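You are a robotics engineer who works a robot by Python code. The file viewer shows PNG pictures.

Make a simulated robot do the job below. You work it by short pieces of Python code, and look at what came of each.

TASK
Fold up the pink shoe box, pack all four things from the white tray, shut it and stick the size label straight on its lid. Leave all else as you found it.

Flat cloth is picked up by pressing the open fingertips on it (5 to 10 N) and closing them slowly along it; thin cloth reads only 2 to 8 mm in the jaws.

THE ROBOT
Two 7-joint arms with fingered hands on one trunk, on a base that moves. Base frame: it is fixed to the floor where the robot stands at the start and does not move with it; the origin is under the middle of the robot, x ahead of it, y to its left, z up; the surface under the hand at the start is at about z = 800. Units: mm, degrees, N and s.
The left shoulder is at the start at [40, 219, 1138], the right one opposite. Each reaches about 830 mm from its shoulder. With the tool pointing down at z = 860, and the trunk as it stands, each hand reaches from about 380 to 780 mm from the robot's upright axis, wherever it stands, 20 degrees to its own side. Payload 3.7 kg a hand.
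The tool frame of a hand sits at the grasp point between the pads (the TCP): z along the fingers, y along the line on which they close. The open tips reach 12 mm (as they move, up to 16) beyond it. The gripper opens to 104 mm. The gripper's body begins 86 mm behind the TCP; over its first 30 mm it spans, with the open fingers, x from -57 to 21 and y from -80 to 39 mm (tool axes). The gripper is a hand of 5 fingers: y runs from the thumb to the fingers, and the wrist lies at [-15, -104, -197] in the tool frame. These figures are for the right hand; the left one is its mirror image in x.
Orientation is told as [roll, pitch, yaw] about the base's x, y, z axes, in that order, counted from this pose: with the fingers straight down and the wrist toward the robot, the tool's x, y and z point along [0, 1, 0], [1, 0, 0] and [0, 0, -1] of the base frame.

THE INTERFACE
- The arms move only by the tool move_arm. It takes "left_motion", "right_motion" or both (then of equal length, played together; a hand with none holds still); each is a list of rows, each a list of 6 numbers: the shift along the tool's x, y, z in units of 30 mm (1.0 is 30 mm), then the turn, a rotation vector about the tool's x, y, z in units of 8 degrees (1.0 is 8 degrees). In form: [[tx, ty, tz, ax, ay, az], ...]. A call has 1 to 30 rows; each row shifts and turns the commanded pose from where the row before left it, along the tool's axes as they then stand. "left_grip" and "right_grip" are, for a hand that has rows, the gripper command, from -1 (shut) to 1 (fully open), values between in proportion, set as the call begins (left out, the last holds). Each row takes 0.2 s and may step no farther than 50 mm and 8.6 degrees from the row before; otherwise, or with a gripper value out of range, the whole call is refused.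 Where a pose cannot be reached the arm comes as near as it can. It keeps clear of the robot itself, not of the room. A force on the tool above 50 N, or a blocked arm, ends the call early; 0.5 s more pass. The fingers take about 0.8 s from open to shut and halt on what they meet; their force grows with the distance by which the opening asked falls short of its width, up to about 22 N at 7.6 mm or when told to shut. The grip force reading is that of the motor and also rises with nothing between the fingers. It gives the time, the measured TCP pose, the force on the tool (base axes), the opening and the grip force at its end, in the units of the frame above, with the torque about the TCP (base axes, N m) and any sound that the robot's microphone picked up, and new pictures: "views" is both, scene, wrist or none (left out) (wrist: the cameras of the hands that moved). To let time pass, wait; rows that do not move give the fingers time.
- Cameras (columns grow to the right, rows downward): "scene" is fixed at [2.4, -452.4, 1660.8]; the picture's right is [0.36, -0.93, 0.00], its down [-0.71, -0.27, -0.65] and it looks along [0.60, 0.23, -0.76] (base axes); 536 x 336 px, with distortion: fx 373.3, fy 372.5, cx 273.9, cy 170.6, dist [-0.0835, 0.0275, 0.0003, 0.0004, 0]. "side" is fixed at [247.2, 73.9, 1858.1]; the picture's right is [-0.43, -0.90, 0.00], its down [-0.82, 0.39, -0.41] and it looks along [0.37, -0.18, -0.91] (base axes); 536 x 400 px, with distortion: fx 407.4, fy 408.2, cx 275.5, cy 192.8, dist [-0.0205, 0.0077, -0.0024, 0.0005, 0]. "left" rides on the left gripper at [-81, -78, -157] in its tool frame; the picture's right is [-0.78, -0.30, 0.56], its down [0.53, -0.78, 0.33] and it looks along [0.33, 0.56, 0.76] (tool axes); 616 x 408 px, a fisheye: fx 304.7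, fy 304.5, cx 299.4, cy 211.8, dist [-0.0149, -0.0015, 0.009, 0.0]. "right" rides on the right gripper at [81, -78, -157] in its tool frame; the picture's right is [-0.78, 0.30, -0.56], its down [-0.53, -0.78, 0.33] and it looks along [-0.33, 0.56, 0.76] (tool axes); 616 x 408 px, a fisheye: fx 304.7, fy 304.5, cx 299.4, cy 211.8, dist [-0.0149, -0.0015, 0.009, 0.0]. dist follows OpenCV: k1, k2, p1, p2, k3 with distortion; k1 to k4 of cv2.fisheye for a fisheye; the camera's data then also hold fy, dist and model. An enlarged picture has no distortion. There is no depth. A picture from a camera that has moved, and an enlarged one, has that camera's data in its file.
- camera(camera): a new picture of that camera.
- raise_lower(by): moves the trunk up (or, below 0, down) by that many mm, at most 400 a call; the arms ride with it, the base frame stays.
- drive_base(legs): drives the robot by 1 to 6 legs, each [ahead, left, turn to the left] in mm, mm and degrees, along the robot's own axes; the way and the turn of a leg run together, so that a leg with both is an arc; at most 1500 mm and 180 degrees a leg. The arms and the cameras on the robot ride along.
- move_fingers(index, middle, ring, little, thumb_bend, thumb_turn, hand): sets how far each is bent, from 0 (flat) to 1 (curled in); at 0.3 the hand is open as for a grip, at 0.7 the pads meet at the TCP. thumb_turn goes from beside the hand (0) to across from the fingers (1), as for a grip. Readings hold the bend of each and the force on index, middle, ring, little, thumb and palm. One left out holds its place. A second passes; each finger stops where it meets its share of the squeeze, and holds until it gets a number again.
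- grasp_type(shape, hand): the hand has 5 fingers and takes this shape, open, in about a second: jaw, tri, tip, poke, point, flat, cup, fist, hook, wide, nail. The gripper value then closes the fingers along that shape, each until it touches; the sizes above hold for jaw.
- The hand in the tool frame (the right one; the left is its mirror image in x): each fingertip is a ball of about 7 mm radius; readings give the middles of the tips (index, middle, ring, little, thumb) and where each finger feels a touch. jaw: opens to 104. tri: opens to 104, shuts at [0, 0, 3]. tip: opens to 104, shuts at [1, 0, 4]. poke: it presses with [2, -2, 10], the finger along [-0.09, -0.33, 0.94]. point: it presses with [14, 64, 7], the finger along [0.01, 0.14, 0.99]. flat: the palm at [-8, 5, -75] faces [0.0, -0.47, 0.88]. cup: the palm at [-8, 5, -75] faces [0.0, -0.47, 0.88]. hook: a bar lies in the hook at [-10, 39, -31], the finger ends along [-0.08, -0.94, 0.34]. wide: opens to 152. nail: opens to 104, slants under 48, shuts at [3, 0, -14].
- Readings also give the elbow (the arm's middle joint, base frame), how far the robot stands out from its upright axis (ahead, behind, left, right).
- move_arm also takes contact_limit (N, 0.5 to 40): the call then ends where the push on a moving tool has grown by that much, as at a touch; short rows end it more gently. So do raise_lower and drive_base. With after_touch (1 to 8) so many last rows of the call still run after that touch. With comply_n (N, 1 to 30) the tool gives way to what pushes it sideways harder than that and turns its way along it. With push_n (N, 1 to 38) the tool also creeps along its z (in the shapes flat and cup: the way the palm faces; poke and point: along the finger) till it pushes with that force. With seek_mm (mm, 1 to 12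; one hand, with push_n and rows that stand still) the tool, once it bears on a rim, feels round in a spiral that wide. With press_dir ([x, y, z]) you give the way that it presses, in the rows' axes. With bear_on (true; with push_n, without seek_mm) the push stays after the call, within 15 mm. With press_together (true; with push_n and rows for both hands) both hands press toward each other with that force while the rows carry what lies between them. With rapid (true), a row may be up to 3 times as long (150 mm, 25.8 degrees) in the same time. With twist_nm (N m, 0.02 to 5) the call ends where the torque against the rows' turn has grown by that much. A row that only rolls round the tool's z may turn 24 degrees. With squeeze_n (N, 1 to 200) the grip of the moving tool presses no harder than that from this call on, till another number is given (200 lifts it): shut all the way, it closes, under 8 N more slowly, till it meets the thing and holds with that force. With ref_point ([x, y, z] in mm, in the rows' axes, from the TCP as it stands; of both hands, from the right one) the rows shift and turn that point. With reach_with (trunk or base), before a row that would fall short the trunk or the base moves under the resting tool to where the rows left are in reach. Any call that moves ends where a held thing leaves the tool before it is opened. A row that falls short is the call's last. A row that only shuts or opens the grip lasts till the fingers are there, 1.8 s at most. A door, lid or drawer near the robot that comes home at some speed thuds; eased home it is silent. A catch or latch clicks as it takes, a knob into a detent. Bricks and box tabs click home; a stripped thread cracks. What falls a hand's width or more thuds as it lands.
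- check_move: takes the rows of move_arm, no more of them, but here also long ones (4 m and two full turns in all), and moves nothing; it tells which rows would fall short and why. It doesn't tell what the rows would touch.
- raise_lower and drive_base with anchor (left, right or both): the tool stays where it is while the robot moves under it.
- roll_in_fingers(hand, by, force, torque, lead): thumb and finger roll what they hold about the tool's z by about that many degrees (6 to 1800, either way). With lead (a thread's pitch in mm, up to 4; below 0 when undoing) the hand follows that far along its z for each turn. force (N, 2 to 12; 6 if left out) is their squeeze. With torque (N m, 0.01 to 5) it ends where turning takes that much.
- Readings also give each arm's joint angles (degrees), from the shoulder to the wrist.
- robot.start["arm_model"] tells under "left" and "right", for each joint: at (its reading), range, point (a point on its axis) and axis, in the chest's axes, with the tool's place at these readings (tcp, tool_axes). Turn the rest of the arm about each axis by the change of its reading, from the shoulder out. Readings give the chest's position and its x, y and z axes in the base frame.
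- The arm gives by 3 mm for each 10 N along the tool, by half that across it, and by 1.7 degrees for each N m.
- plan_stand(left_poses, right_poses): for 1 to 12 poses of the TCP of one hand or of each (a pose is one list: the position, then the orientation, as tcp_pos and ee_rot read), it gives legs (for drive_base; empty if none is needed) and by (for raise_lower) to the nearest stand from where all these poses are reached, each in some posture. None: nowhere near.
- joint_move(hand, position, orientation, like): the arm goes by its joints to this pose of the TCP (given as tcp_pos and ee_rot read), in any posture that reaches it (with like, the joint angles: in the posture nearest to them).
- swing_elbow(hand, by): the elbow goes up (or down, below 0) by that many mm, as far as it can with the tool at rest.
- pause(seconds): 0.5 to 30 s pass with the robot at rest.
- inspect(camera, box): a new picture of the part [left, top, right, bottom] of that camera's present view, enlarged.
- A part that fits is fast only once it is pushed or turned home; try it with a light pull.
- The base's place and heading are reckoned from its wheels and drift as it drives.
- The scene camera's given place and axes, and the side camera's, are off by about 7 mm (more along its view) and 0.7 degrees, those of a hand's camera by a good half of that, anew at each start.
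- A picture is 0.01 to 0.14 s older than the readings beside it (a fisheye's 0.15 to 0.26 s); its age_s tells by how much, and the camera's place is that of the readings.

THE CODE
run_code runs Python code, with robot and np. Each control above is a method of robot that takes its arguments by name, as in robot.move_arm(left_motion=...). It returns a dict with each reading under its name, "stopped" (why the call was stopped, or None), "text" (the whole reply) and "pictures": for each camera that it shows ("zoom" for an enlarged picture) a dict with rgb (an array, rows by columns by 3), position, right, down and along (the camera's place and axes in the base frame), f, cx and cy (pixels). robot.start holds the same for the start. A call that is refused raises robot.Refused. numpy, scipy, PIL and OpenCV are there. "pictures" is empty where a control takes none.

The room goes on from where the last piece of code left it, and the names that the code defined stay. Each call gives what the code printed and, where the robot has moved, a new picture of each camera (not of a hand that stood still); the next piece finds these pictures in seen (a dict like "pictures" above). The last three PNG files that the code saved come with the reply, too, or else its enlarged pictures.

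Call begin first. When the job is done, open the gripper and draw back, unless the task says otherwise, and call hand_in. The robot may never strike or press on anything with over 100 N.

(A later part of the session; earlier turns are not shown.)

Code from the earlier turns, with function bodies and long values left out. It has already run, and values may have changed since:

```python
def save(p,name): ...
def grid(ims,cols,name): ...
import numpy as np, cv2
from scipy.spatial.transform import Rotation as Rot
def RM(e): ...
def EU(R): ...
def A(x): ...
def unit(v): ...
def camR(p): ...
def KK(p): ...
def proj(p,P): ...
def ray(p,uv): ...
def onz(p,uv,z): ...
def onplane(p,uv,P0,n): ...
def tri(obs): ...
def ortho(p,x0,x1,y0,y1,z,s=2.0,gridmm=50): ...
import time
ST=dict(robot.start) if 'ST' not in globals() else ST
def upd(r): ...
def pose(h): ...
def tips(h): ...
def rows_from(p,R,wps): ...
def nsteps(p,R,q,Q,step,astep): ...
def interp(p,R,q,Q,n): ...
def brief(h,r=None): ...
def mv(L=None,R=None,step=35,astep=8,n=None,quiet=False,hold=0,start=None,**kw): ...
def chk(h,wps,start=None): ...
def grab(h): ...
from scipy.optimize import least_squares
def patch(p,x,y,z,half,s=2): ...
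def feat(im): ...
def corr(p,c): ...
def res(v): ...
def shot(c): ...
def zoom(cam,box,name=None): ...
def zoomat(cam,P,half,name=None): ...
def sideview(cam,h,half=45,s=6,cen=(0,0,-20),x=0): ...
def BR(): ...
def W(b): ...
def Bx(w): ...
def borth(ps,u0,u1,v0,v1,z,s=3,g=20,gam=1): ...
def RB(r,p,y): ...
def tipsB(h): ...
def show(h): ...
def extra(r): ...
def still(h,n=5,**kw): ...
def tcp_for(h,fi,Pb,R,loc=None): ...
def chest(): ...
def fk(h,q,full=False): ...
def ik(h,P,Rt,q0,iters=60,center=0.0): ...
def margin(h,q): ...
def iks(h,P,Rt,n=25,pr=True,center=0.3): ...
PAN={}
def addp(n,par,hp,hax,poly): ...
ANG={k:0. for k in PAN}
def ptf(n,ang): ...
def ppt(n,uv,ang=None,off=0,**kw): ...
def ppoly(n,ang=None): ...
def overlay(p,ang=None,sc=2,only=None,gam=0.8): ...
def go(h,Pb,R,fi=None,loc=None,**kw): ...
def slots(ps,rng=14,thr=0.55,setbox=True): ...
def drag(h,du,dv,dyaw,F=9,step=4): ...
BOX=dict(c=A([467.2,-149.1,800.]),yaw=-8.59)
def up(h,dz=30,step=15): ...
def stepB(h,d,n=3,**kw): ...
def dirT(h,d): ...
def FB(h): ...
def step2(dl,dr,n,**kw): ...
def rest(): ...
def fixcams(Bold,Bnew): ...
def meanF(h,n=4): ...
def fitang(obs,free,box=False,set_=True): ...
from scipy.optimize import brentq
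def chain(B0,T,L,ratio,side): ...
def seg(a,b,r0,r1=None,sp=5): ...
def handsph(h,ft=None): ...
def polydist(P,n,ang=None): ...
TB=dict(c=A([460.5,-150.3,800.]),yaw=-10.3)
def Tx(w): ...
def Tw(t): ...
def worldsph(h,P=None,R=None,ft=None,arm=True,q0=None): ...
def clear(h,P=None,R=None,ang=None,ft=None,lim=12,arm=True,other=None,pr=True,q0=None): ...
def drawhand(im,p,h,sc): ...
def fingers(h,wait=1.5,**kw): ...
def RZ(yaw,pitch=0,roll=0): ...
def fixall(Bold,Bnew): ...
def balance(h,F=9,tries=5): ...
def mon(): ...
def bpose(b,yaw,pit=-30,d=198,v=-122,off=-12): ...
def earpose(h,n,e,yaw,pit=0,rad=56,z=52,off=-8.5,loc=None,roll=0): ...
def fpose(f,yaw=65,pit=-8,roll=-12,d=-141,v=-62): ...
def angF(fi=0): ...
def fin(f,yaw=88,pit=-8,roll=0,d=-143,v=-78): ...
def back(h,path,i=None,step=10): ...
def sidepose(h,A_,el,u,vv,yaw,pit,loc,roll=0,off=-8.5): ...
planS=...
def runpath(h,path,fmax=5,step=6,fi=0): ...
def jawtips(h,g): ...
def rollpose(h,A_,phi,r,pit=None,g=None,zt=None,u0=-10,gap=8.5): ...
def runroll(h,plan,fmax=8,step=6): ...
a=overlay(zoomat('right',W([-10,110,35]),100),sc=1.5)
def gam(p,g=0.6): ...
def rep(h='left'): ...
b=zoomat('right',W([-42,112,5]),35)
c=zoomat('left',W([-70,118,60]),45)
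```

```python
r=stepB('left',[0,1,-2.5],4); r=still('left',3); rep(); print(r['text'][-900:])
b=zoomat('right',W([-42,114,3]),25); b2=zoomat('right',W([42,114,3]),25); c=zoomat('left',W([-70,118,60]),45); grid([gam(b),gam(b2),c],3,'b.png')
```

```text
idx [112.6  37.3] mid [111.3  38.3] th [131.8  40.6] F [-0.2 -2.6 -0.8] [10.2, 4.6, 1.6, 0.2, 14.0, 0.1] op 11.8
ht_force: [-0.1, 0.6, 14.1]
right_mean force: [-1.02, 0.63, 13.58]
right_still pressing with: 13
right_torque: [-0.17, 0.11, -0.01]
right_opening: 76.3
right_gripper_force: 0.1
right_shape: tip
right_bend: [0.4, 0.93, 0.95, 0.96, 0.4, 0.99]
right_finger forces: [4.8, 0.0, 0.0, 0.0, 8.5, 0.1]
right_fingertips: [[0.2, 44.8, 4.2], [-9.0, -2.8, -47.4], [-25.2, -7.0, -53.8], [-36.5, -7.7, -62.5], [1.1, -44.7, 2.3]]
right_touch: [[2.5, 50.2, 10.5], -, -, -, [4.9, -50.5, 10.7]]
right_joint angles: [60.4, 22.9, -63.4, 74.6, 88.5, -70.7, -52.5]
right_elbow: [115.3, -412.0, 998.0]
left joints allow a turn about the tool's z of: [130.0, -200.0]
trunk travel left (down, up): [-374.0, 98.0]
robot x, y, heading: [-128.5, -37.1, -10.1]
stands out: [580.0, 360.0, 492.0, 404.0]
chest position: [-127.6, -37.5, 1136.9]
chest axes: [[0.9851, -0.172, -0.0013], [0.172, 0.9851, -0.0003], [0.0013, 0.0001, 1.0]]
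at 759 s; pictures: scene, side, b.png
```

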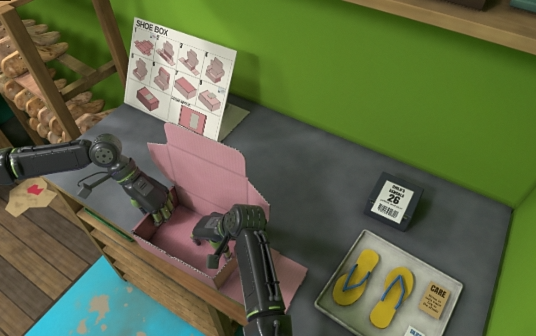

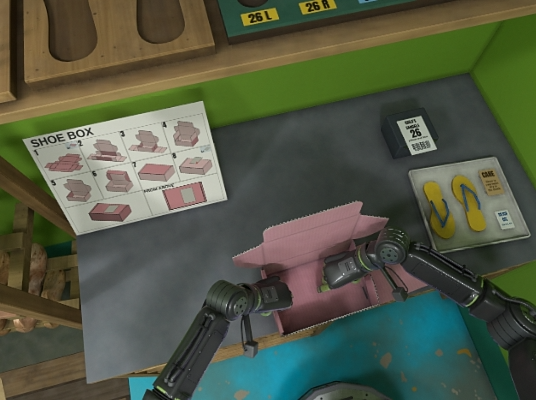

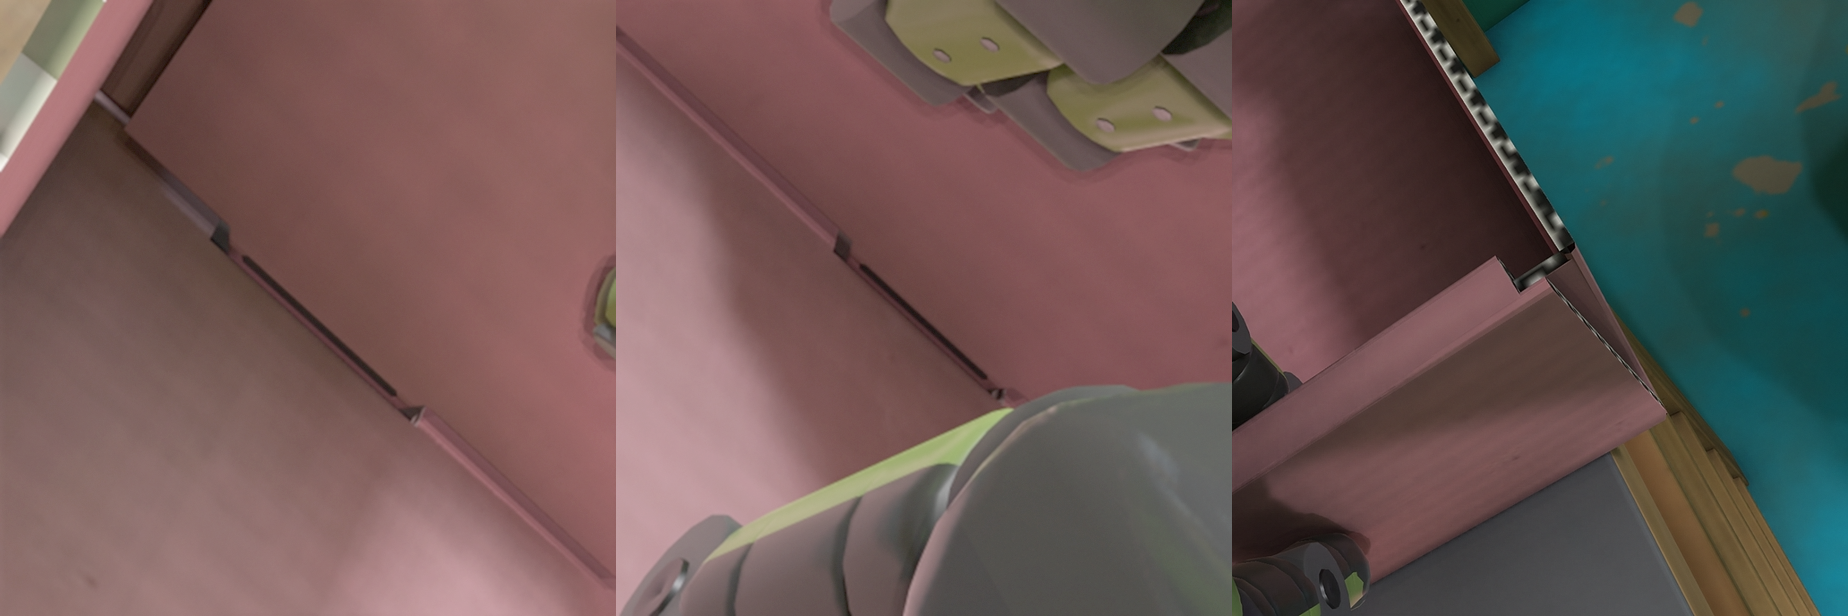

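```python
print([k for k in ST.keys()])
print(r['text'][:900])
```

```text
['stopped', 'text', 'clock', 'left_tcp_pos', 'left_ee_rot', 'left_force', 'left_torque', 'left_opening', 'left_gripper_force', 'left_shape', 'left_bend', 'left_finger forces', 'left_fingertips', 'left_joint angles', 'left_elbow', 'right_tcp_pos', 'right_ee_rot', 'right_force', 'right_torque', 'right_opening', 'right_gripper_force', 'right_shape', 'right_bend', 'right_finger forces', 'right_fingertips', 'right_joint angles', 'right_elbow', 'trunk travel left (down, up)', 'robot x, y, heading', 'stands out', 'chest position', 'chest axes', 'pictures', 'arm_model', "left joints allow a turn about the tool's z of", "right joints allow a turn about the tool's z of", 'left_mean force', 'right_mean force', 'taken', 'right hand out of reach, approached as far as the arm can', 'left_touch', 'stopped in row 12 (left hand)', 'left_still pressing with', 'stopped in row 3 (left hand)', 'stopped in row 11 (right hand)', 'right_touch', 'stopped in row 6 (left hand)', 'right_still pressing with', 'stopped in row 2 (right hand)']
clock: 758.9
left_tcp_pos: [379.2, 19.2, 840.3]
left_ee_rot: [0.0, 3.9, -96.8]
left_force: [-0.5, -2.6, -0.8]
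left_mean force: [0.38, -2.43, -0.22]
left_torque: [-0.04, 0.07, -0.03]
left_opening: 11.8
left_gripper_force: 22.1
left_shape: jaw
left_bend: [0.7, 0.69, 0.69, 0.69, 0.67, 1.0]
left_finger forces: [10.2, 4.6, 1.6, 0.2, 14.0, 0.1]
left_fingertips: [[-4.7, 9.9, 2.3], [11.6, 11.1, 1.2], [27.7, 11.1, -1.4], [42.8, 11.0, -12.1], [0.2, -9.5, 0.3]]
left_touch: [[-5.0, 6.2, 3.2], [11.2, 5.5, 2.5], [27.2, 5.7, -1.2], [42.6, 4.6, -11.6], [-0.2, -3.6, 1.0]]
left_joint angles: [73.0, 42.9, -81.0, 87.3, 102.3, -63.5, -49.7]
left_elbow: [214.8, 328.5, 1069.2]
right_tcp_pos: [368.9, -155.8, 812.9]
right_ee_rot: [-0.5, -0.1, 82.7]
right_force: [-0.1, 0.6, 14.1]
right_mean force: [-1.02, 0.63, 13.58]
right_still pressing with: 13
right_torque: [-0.17, 0.11, -0.01]
right_opening: 76.3
right_gripp
at 759 s; pictures: none, as the robot has not moved
```

```python
LOG=[]
_upd=upd
def upd(r):
    LOG.append(r.get('text',''))
    for l in r.get('text','').split('\n'):
        if any(w in l.lower() for w in('sound','click','thud','crack','heard')): print('  SOUND>',l)
    return _upd(r)
for k in range(3):
    r=stepB('left',[0,0,-2],3); r=still('left',3); rep()
    if FB('left')[2]>11: break
b=zoomat('right',W([-42,114,3]),25); b2=zoomat('right',W([42,114,3]),25); c=zoomat('left',W([-70,118,70]),25); grid([gam(b),gam(b2),c],3,'b.png')
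```

```text
idx [112.4  37.1] mid [112.2  37.1] th [131.1  39. ] F [-1.2 -3.1  4.3] [9.9, 5.9, 1.5, 1.1, 15.3, 0.1] op 10.9
idx [113.1  36.3] mid [111.9  37. ] th [130.8  38.9] F [-2.1 -3.5  6.4] [9.9, 5.7, 1.3, 1.5, 15.9, 0.0] op 9.8
idx [110.5  37. ] mid [109.3  37.7] th [129.3  39.3] F [-3.6 -0.3 11.3] [9.8, 5.6, 1.3, 1.2, 17.4, 0.1] op 9.7
at 764 s; pictures: scene, side, b.png
```

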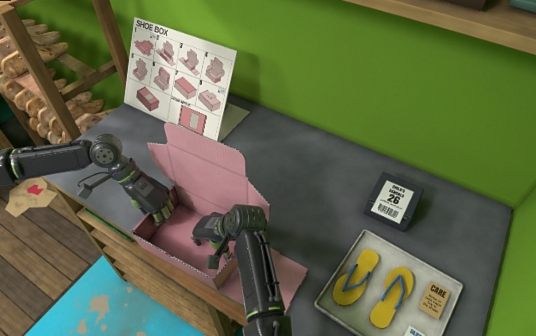

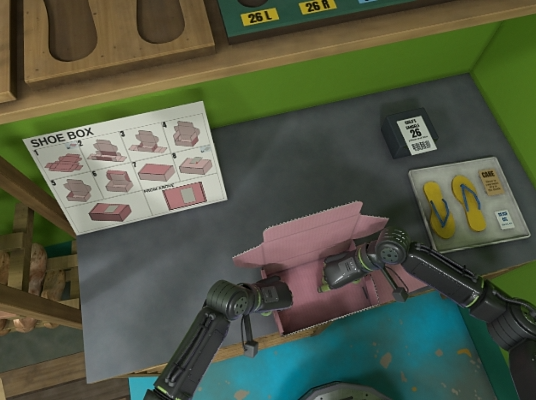

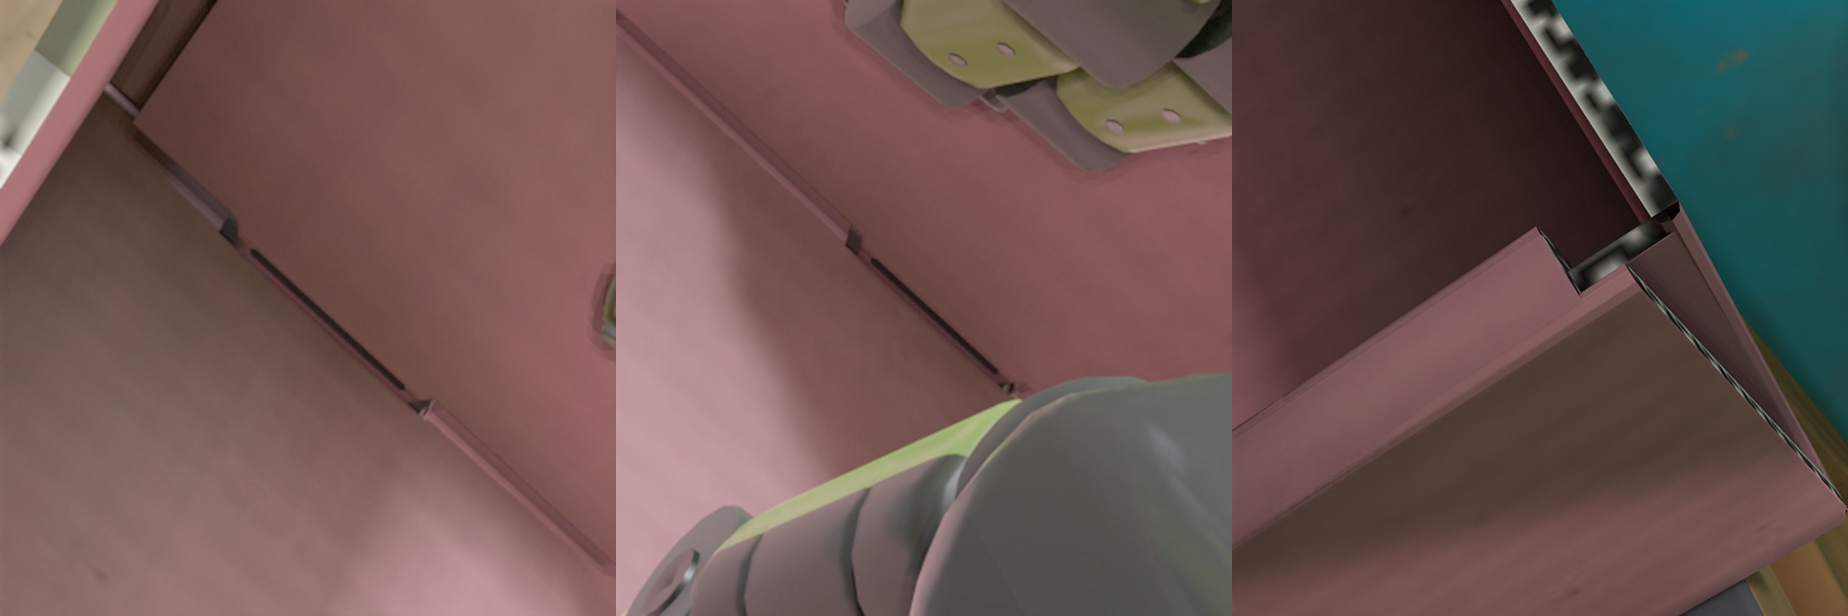

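```python
stepB('left',[0,0,5],4); still('left',2); rep()
for g in (-0.8,-0.6,-0.3):
    still('left',5,left_grip=g); rep()
b=zoomat('right',W([-42,114,3]),25); b2=zoomat('right',W([42,114,3]),25); c=zoomat('left',W([-70,118,60]),45); grid([gam(b),gam(b2),c],3,'b.png')
```

```text
idx [110.7  38.2] mid [109.5  39. ] th [128.7  40.5] F [-0.8 -1.7  3. ] [10.2, 5.1, 1.3, 1.8, 16.0, 0.1] op 9.0
  SOUND> heard: click, click
  > heard: click, click
idx [110.3  36.4] mid [109.7  38.4] th [131.9  39.2] F [-0.8 -3.7  1. ] [2.0, 1.7, 0.8, 1.1, 1.5, 0.0] op 12.6
  SOUND> heard: click, click
  > heard: click, click
idx [105.3  32.6] mid [108.   35.1] th [137.1  37.9] F [0.4 0.  0.5] [0.0, 0.0, 0.0, 0.0, 0.0, 0.0] op 21.4
idx [98.8 32.2] mid [97.6 31.8] th [148.7  36.3] F [ 0.6 -0.1  0.5] [0.0, 0.0, 0.0, 0.0, 0.1, 0.1] op 35.6
at 771 s; pictures: scene, right, left, side, b.png
```

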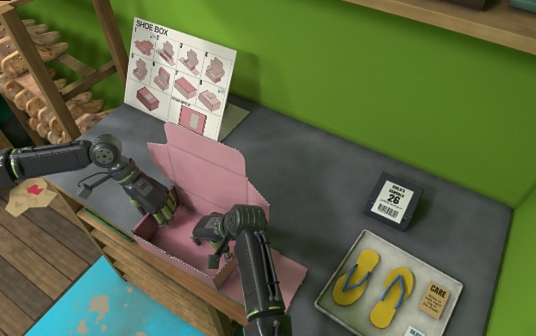

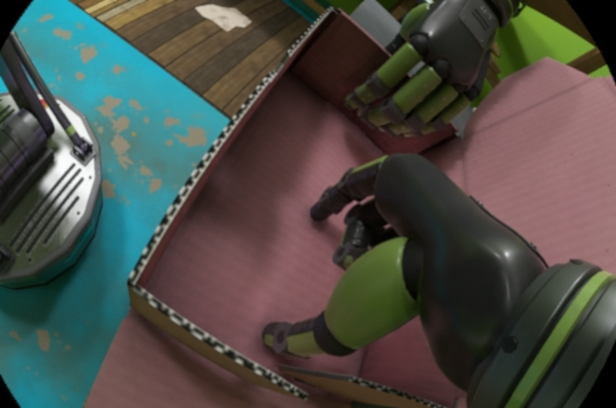

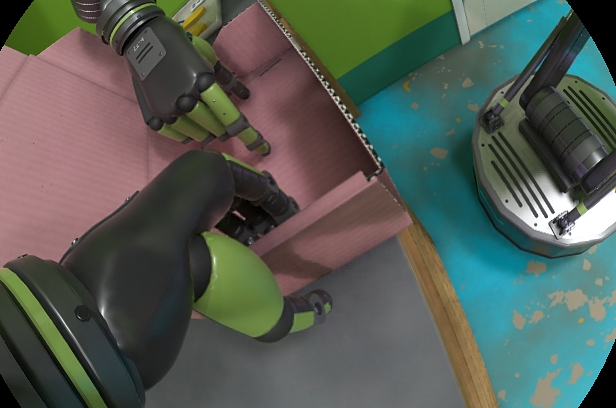

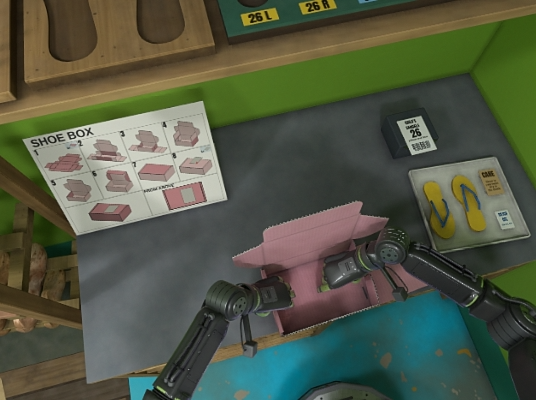

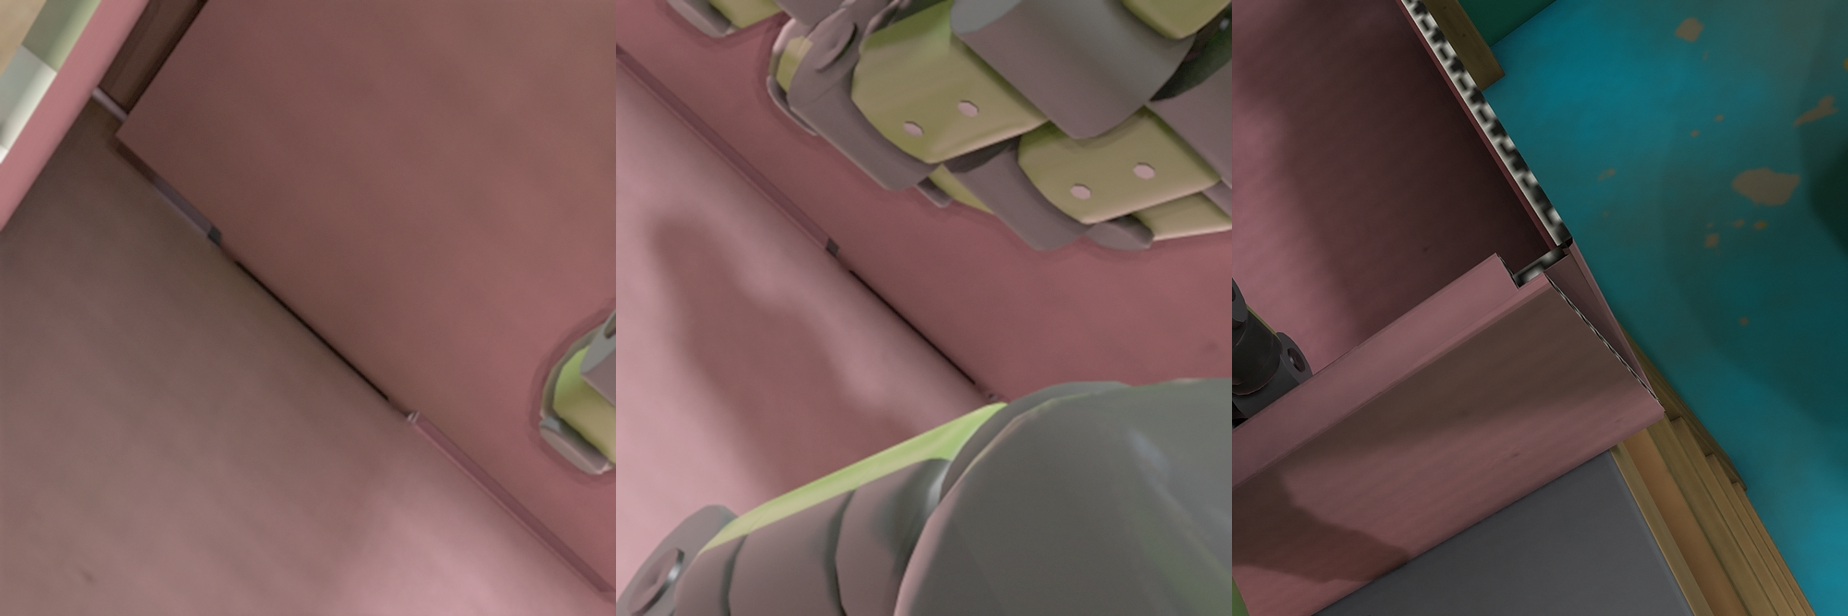

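```python
ANG.update(SL=90,sL=90,iL=90,F=86,B=87)
go('right',[0,-54,22],pose('right')[1],step=4); go('right',[0,-70,125],RZ(85),step=20); go('right',[-20,-230,140],RZ(60),step=30); rest()
slots([shot('right')]); print(Tx(BOX['c']),BOX['yaw']-TB['yaw'])
go('left',[-10,120.5,38],RZ(-90),step=5)
still('left',6,left_grip=-1,squeeze_n=8); rep()
def carry(h,Bn,dz=0,step=8):
    p,R=pose(h); Rz=Rot.from_euler('z',Bn['yaw']-BOX['yaw'],degrees=True).as_matrix()
    r=mv(**{h[0].upper():(Bn['c']+Rz@(p-BOX['c'])+[0,0,dz],Rz@R)},step=step,astep=1.5,quiet=True,hold=2); BOX.update(Bn); return r
carry('left',dict(c=Tw([-97,55,0]),yaw=TB['yaw']-3),dz=1); rep()
still('left',6,left_grip=-0.2); rest(); slots([shot('right')])
for v in (-280,0,120):
    u=brentq(lambda u:Tx(W([u,v,0]))[0]+165,-200,200); print(v,'edge u %.0f'%u)
grid([overlay(shot('left'),sc=1.5),overlay(shot('right'),sc=1.5)],2,'a.png')
```

```text
slots n 3 shift [2.38, 0.27, -0.0] res [15.1  0.9  0.4  3.   0.   4. ]
{'c': array([ 378.5, -103.6,  800. ]), 'yaw': np.float64(-6.684605755369174)}
[-90.6  29.3   0. ] 3.734213281521419
idx [108.7  36.9] mid [108.   36.2] th [128.6  37.3] F [-1.2 -0.2 -0.3] [3.9, 1.7, 1.3, 0.7, 7.5, 0.0] op 6.1
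idx [109.   36.6] mid [110.2  36.2] th [128.9  37.7] F [ 0.4  0.4 -0.6] [5.2, 1.5, 0.5, 0.0, 7.2, 0.0] op 4.5
slots: too few [[ -41.5 -116.6  -34.2 -122.3    0.6]]
-280 edge u -53
0 edge u -68
120 edge u -74
at 784 s; pictures: scene, right, left, side, a.png
```

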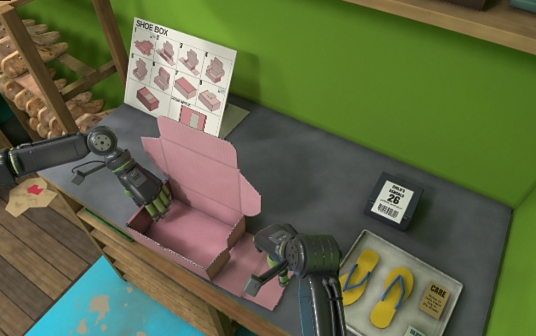

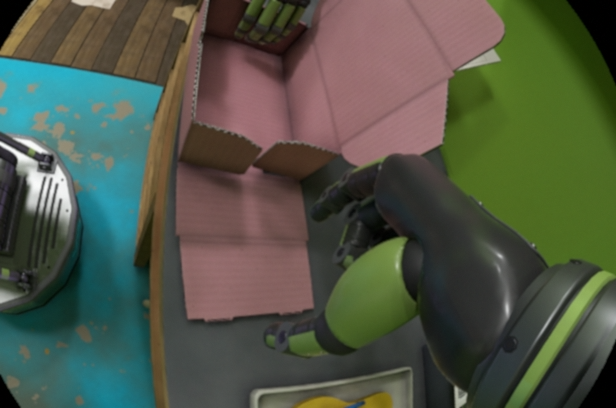

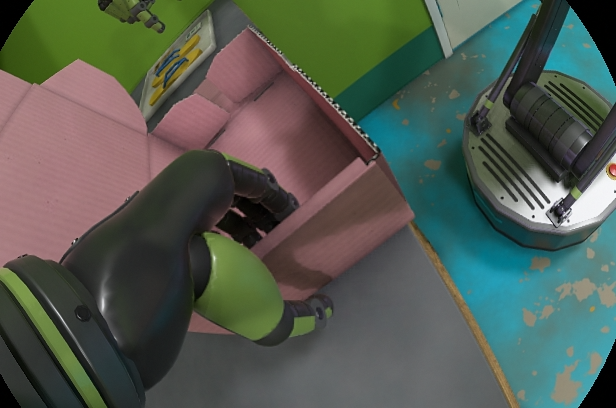

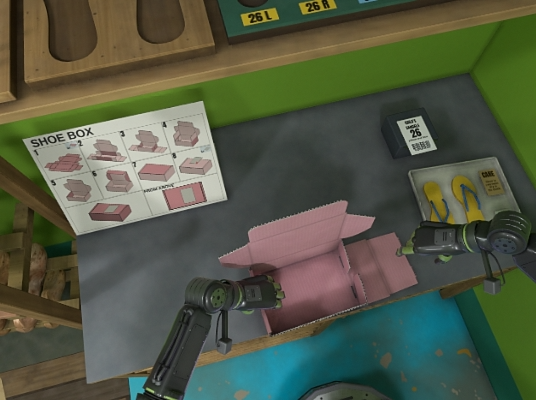

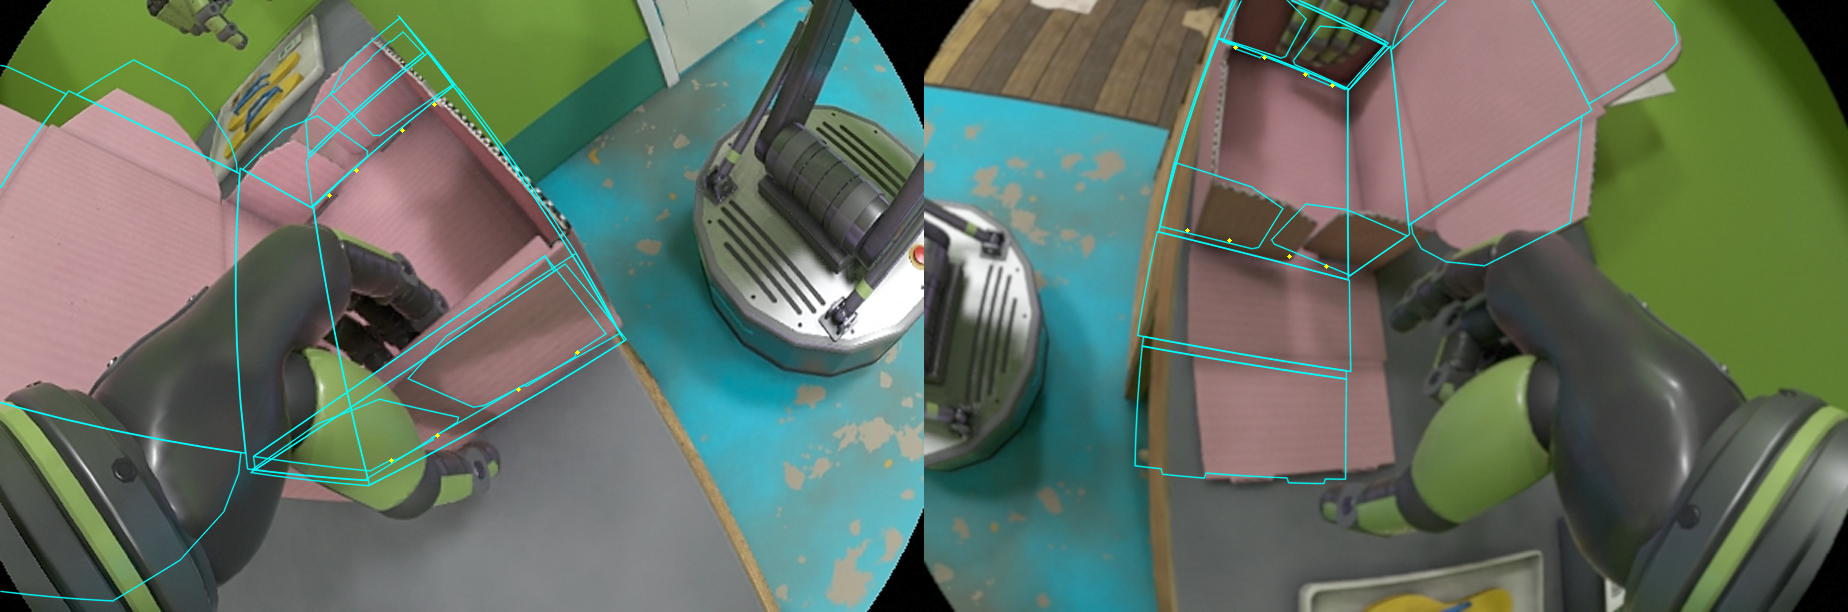

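```python
from scipy.ndimage import distance_transform_edt, map_coordinates
def pinkmask(im):
    f=cv2.GaussianBlur(im,(0,0),0.7).astype(np.float32)+1; R_,G_,B_=f[...,0],f[...,1],f[...,2]
    m=((R_-G_)/R_>0.11)&(B_/G_>0.78)&(R_>45)
    m=cv2.morphologyEx(m.astype(np.uint8),cv2.MORPH_CLOSE,np.ones((3,3))); m=cv2.morphologyEx(m,cv2.MORPH_OPEN,np.ones((3,3))); return m>0
def edgepts(n,sp=6):
    Q=PAN[n]['poly']; Q=np.vstack([Q,Q[:1]]); return np.vstack([np.linspace(Q[i],Q[i+1],max(2,int(np.linalg.norm(Q[i+1]-Q[i])/sp)),endpoint=False) for i in range(len(Q)-1)])
EP={n:edgepts(n) for n in PAN}
def rmask(p,ang,sc=2):
    H,W_=p['rgb'].shape[:2]; m=np.zeros((H*sc,W_*sc),np.uint8)
    for n in PAN:
        R,t=ptf(n,ang); uv=(proj(p,W(EP[n]@R.T+t))+0.5)*sc-0.5
        if np.isfinite(uv).all(): cv2.fillPoly(m,[np.clip(np.round(uv),-5000,5000).astype(np.int32)],1)
    return cv2.morphologyEx(m,cv2.MORPH_CLOSE,np.ones((7,7)))
def occmask(p):
    H,W_=p['rgb'].shape[:2]; m=np.zeros((H,W_),np.uint8)
    for h in('left','right'):
        S,_=worldsph(h,arm=False); pts=fk(h,ST[h+'_joint angles'],True)[2]; s=np.vstack(list(S.values())+[seg(pts[5],pts[3],50,55,20),seg(pts[3],pts[1],60,60,30)])
        c=(s[:,:3]-p['position'])@camR(p).T; d=np.linalg.norm(c,axis=1); ok=(d>s[:,3]+10)&(c[:,2]>(0.1*d if p.get('model')=='fisheye' else 0.6*d))
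        if ok.any():
            for (u,v),r in zip(proj(p,s[ok,:3]),(s[ok,3]+5)*p['f']/d[ok]): cv2.circle(m,(int(u),int(v)),int(r*1.1)+2,1,-1)
    if p.get('model')=='fisheye':
        yy,xx=np.mgrid[:H,:W_]; m[np.hypot(xx-p['cx'],yy-p['cy'])>325]=1
    m[:3]=1;m[-3:]=1;m[:,:3]=1;m[:,-3:]=1
    return m>0
def fitbox(free=(),pics=None,box=True,iters=(12,6,3,1.5,1.2),prior=12,pr=True):
    free=list(free)
    if pics is None: pics=[shot('left'),shot('right'),zoomat('side',W([0,0,60]),330),zoomat('scene',W([0,0,60]),330)]
    D=[]
    for p in pics:
        m=pinkmask(p['rgb']); D.append((np.where(m,0.5-distance_transform_edt(m),distance_transform_edt(~m)-0.5),occmask(p)))
    a0=dict(ANG)
    for fs in iters:
        sel=[]
        for p,(sd,oc) in zip(pics,D):
            rm=rmask(p,ANG); din=distance_transform_edt(rm); H,W_=sd.shape; s={}
            for n in PAN:
                R,t=ptf(n,ANG); Pw=W(EP[n]@R.T+t); uv=proj(p,Pw); ok=(uv[:,0]>1)&(uv[:,0]<W_-2)&(uv[:,1]>1)&(uv[:,1]<H-2)&(((Pw-p['position'])@A(p['along']))>0)
                i=np.where(ok)[0]; u,v=uv[i,0],uv[i,1]
                k=(din[np.round(v*2+0.5).astype(int),np.round(u*2+0.5).astype(int)]<2.1)&~oc[np.round(v).astype(int),np.round(u).astype(int)]&(abs(sd[np.round(v).astype(int),np.round(u).astype(int)])<fs*3.5)
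                if k.any(): s[n]=i[k]
            sel.append(s)
        B0=dict(BOX)
        def f(x):
            a=dict(ANG); a.update(dict(zip(free,x[3:]))); BOX.update(B0)
            if box: c=W([x[0],x[1],0]); BOX['c']=c; BOX['yaw']=B0['yaw']+x[2]
            T={n:ptf(n,a) for n in PAN}; out=[]
            for p,(sd,oc),s in zip(pics,D,sel):
                if not s: continue
                uv=proj(p,W(np.vstack([EP[n][i]@T[n][0].T+T[n][1] for n,i in s.items()]))); out.append(map_coordinates(sd,[uv[:,1],uv[:,0]],order=1,mode='nearest')-0.3)
            out.append((A(x[3:])-A([a0[k] for k in free]))/prior); out.append(A(x[:3])*1e-3)
            return np.concatenate(out)
        x0=np.r_[0,0,0,[ANG[k] for k in free]]
        def jac(x):
            J=[]
            for i in range(len(x)):
                e=np.zeros(len(x)); e[i]=0.3; J.append((f(x+e)-f(x-e))/0.6)
            return A(J).T
        s_=least_squares(f,x0,jac=jac,loss='soft_l1' if fs>2 else 'cauchy',f_scale=fs/2,max_nfev=12); f(s_.x); ANG.update(dict(zip(free,s_.x[3:].tolist())))
    if pr: print('box T',Tx(BOX['c'])[:2],'yaw rel %.1f'%(BOX['yaw']-TB['yaw']),{k:round(ANG[k],1) for k in free},'n',len(s_.fun),'med res %.2f'%np.median(abs(s_.fun)))
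    return pics
def views(pics,name='a.png',sc=1.4): grid([overlay(p,sc=sc) for p in pics],2,name)
BOX['c']=W([13,0,0]); BOX['yaw']+=6
t=time.time(); pics=fitbox(['F','B','lid','wR','wL','T']); print(time.time()-t); views(pics)
```

```text
box T [-86.6  55.3] yaw rel 3.4 {'F': 87.0, 'B': 86.2, 'lid': -1.2, 'wR': 17.2, 'wL': -0.7, 'T': 1.0} n 929 med res 0.81
13.527087211608887
at 784 s; pictures: a.png
```

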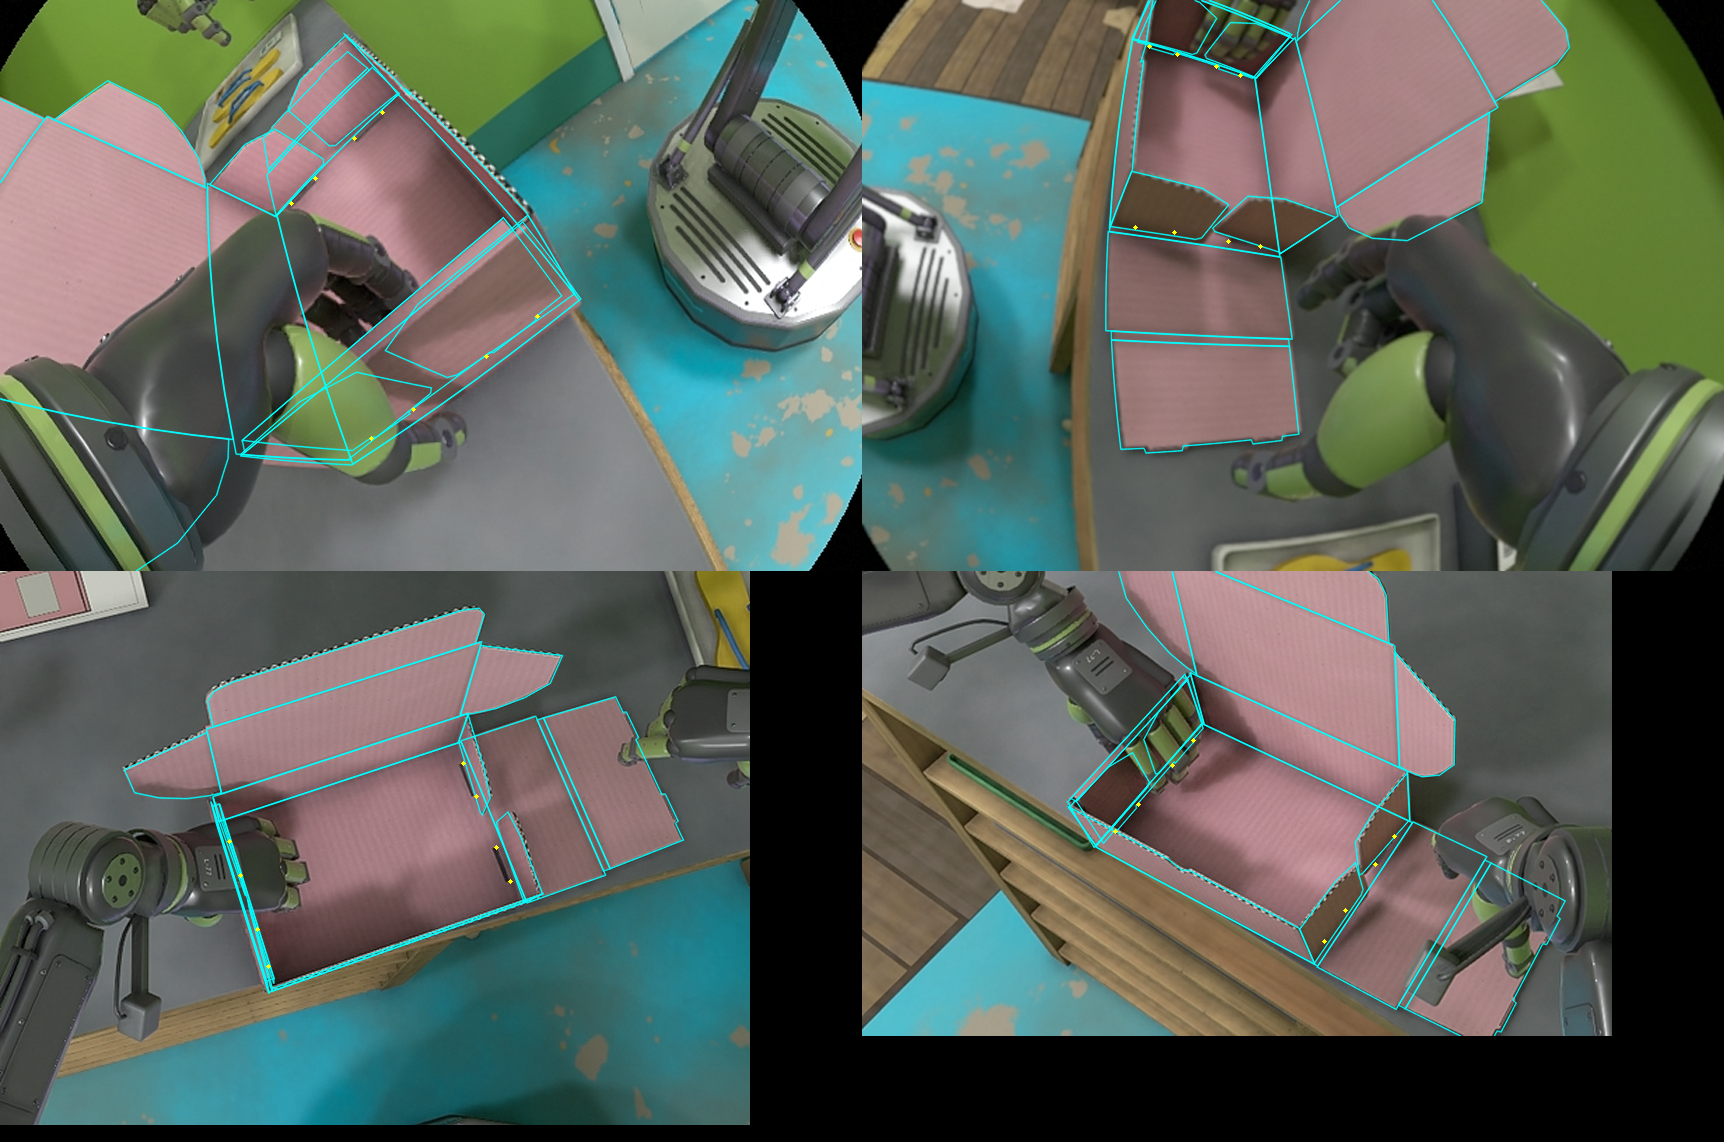

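```python
go('left',[-10,121,130],RZ(-90),step=20,squeeze_n=200)
go('right',[-20,-300,150],RZ(40),step=30)
upd(robot.grasp_type(shape='tip',hand='left')); still('left',8,left_grip=1); upd(robot.pause(seconds=2)); print(ST['left_fingertips'])
RL=RZ(-90,0,-12)
for Pb in ([-45,-30,125],[-45,-30,22],[-71,-30,20]): clear('left',W(Pb),RL,lim=10)
go('left',[-45,-30,125],RL,step=25); go('left',[-48,-30,21],RL,step=12,contact_limit=4)
Bn=dict(c=Tw([-100,55,0]),yaw=TB['yaw']-3); BOX.update(Bn)
go('left',[-71,-30,20],RZ(-90,0,-12),step=4,astep=1.2,contact_limit=4); show('left'); rest()
pics=fitbox(['F','B','lid']); views(pics)
```

```text
[[-0.3, 58.9, 1.9], [9.5, -4.2, -46.3], [25.0, -7.7, -55.1], [36.5, -8.0, -62.0], [0.4, -59.4, 0.5]]
IK e=0.000 m=36 j4=81  
IK e=0.000 m=41 j4=76  
IK e=0.000 m=43 j4=83  index/F 0 thumb/F 1 index/floor 9 thumb/floor 10
left tcpB [-73.6 -29.8  19.6] rotB [-11.9   0.3 -89.6] FB [-1.1 -0.2  1. ] ff [0.4 0.  0.1 0.  0.  0. ] 
   tipsB [[-73.8, -88.7, 17.5], [-54.8, -25.7, 63.0], [-37.8, -22.1, 68.4], [-25.1, -21.7, 72.8], [-73.7, 29.6, 19.3]]
box T [-104.5   53.1] yaw rel -0.8 {'F': 84.5, 'B': 87.3, 'lid': -2.7} n 732 med res 0.80
at 802 s; pictures: scene, right, left, side, a.png
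```

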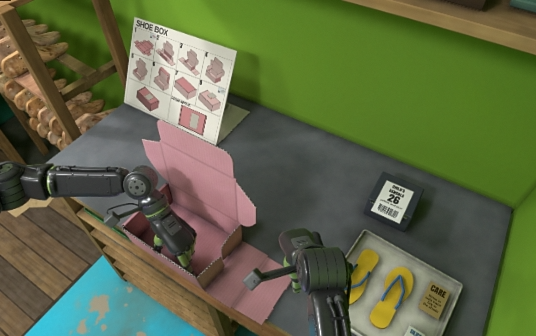

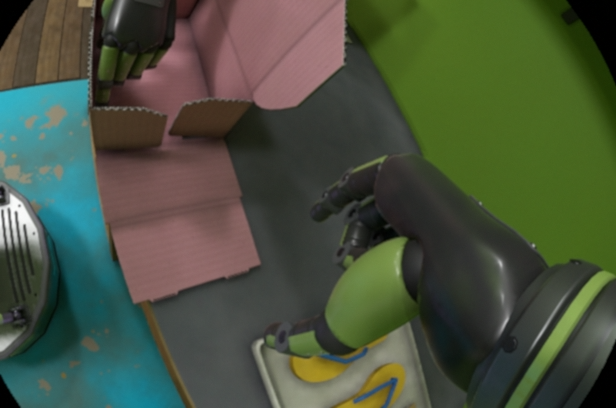

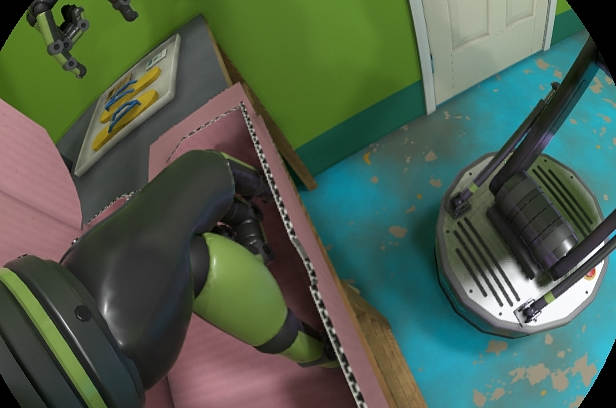

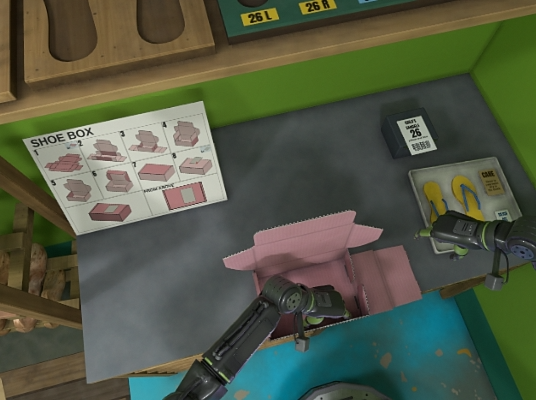

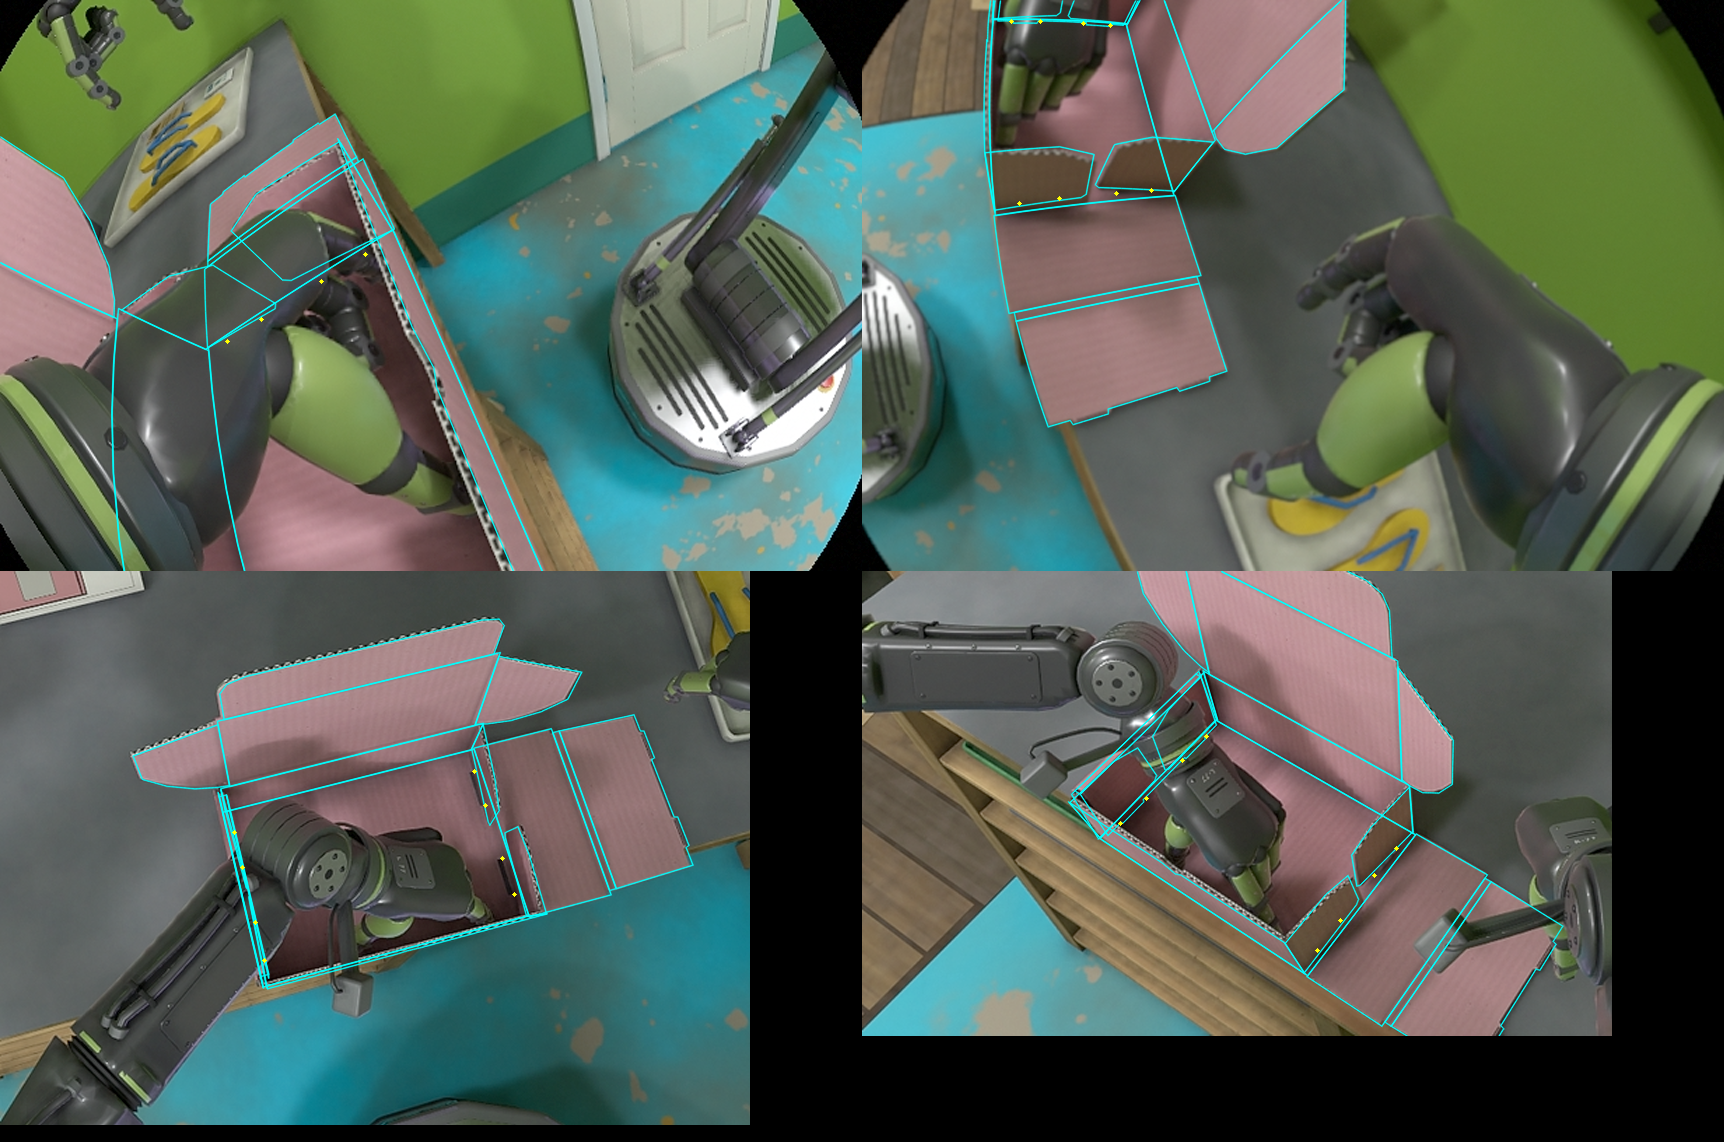

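```python
ANG.update(eBR=99,eFR=88)
go('left',[-40,-10,24],RZ(-90,0,-6),step=8); still('left',8,left_grip=0.45); upd(robot.pause(seconds=1.5))
clear('left',W([0,48,13]),RZ(-90),lim=10)
go('left',[0,48,19],RZ(-90),step=12); balance('left',13); show('left')
upd(robot.grasp_type(shape='nail',hand='right')); still('right',8,right_grip=-0.15); upd(robot.pause(seconds=1.5))
FT_TH_R=fingers('right',wait=4.5,index=0.05,middle=0.05,ring=0.05,little=0.05); print(FT_TH_R); TH_R=A(FT_TH_R[4])
SL_,_=worldsph('left')
path=[]
for A_,el,u,vv,yaw in planS:
    P,R,a=sidepose('right',A_,el,u,vv,-yaw,-20,TH_R); path.append((A_,P,R)); print(A_,end=' '); clear('right',P,R,a,other=SL_,lim=8)
rest(); save(borth([zoomat('right',W([-60,-230,0]),130)],-130,20,-330,-130,0.5,4,10),'a.png')
```

```text
IK e=0.000 m=43 j4=81  index/floor -1 thumb/floor 0 index/table 2 thumb/table 2
  fingers 7.9 thumb 6.5;
left tcpB [-0.4 48.5 14.4] rotB [ -0.1  -0.4 -90.1] FB [-1.8  2.3 13.5] ff [7.7 0.  0.1 0.1 6.5 0. ] 
   tipsB [[-0.6, 4.3, 11.7], [8.3, 52.1, 61.7], [24.7, 55.9, 70.4], [36.8, 56.8, 76.0], [-0.3, 95.8, 11.1]]
[[9.6, 91.0, -18.8], [-11.2, 99.4, -11.6], [-31.8, 88.9, -16.4], [-49.5, 69.8, -30.3], [0.5, -29.7, -15.2]]
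-1 IK e=0.000 m=21 j4=123  thumb/iR -0 thumb/table 2
5 IK e=0.000 m=19 j4=125  thumb/iR -1 thumb/table 6
12 IK e=0.000 m=16 j4=128  thumb/iR -2
22 IK e=0.000 m=13 j4=131  thumb/iR -3
35 IK e=0.000 m=11 j4=133  thumb/iR -2
50 IK e=0.000 m=10 j4=134  thumb/iR -1
65 IK e=0.000 m=11 j4=133  thumb/iR 0 ring/wR 3 middle/wR 4
78 IK e=0.000 m=13 j4=131  thumb/iR 0
88 IK e=0.000 m=15 j4=129  thumb/iR 0
at 824 s; pictures: scene, right, left, side, a.png
```

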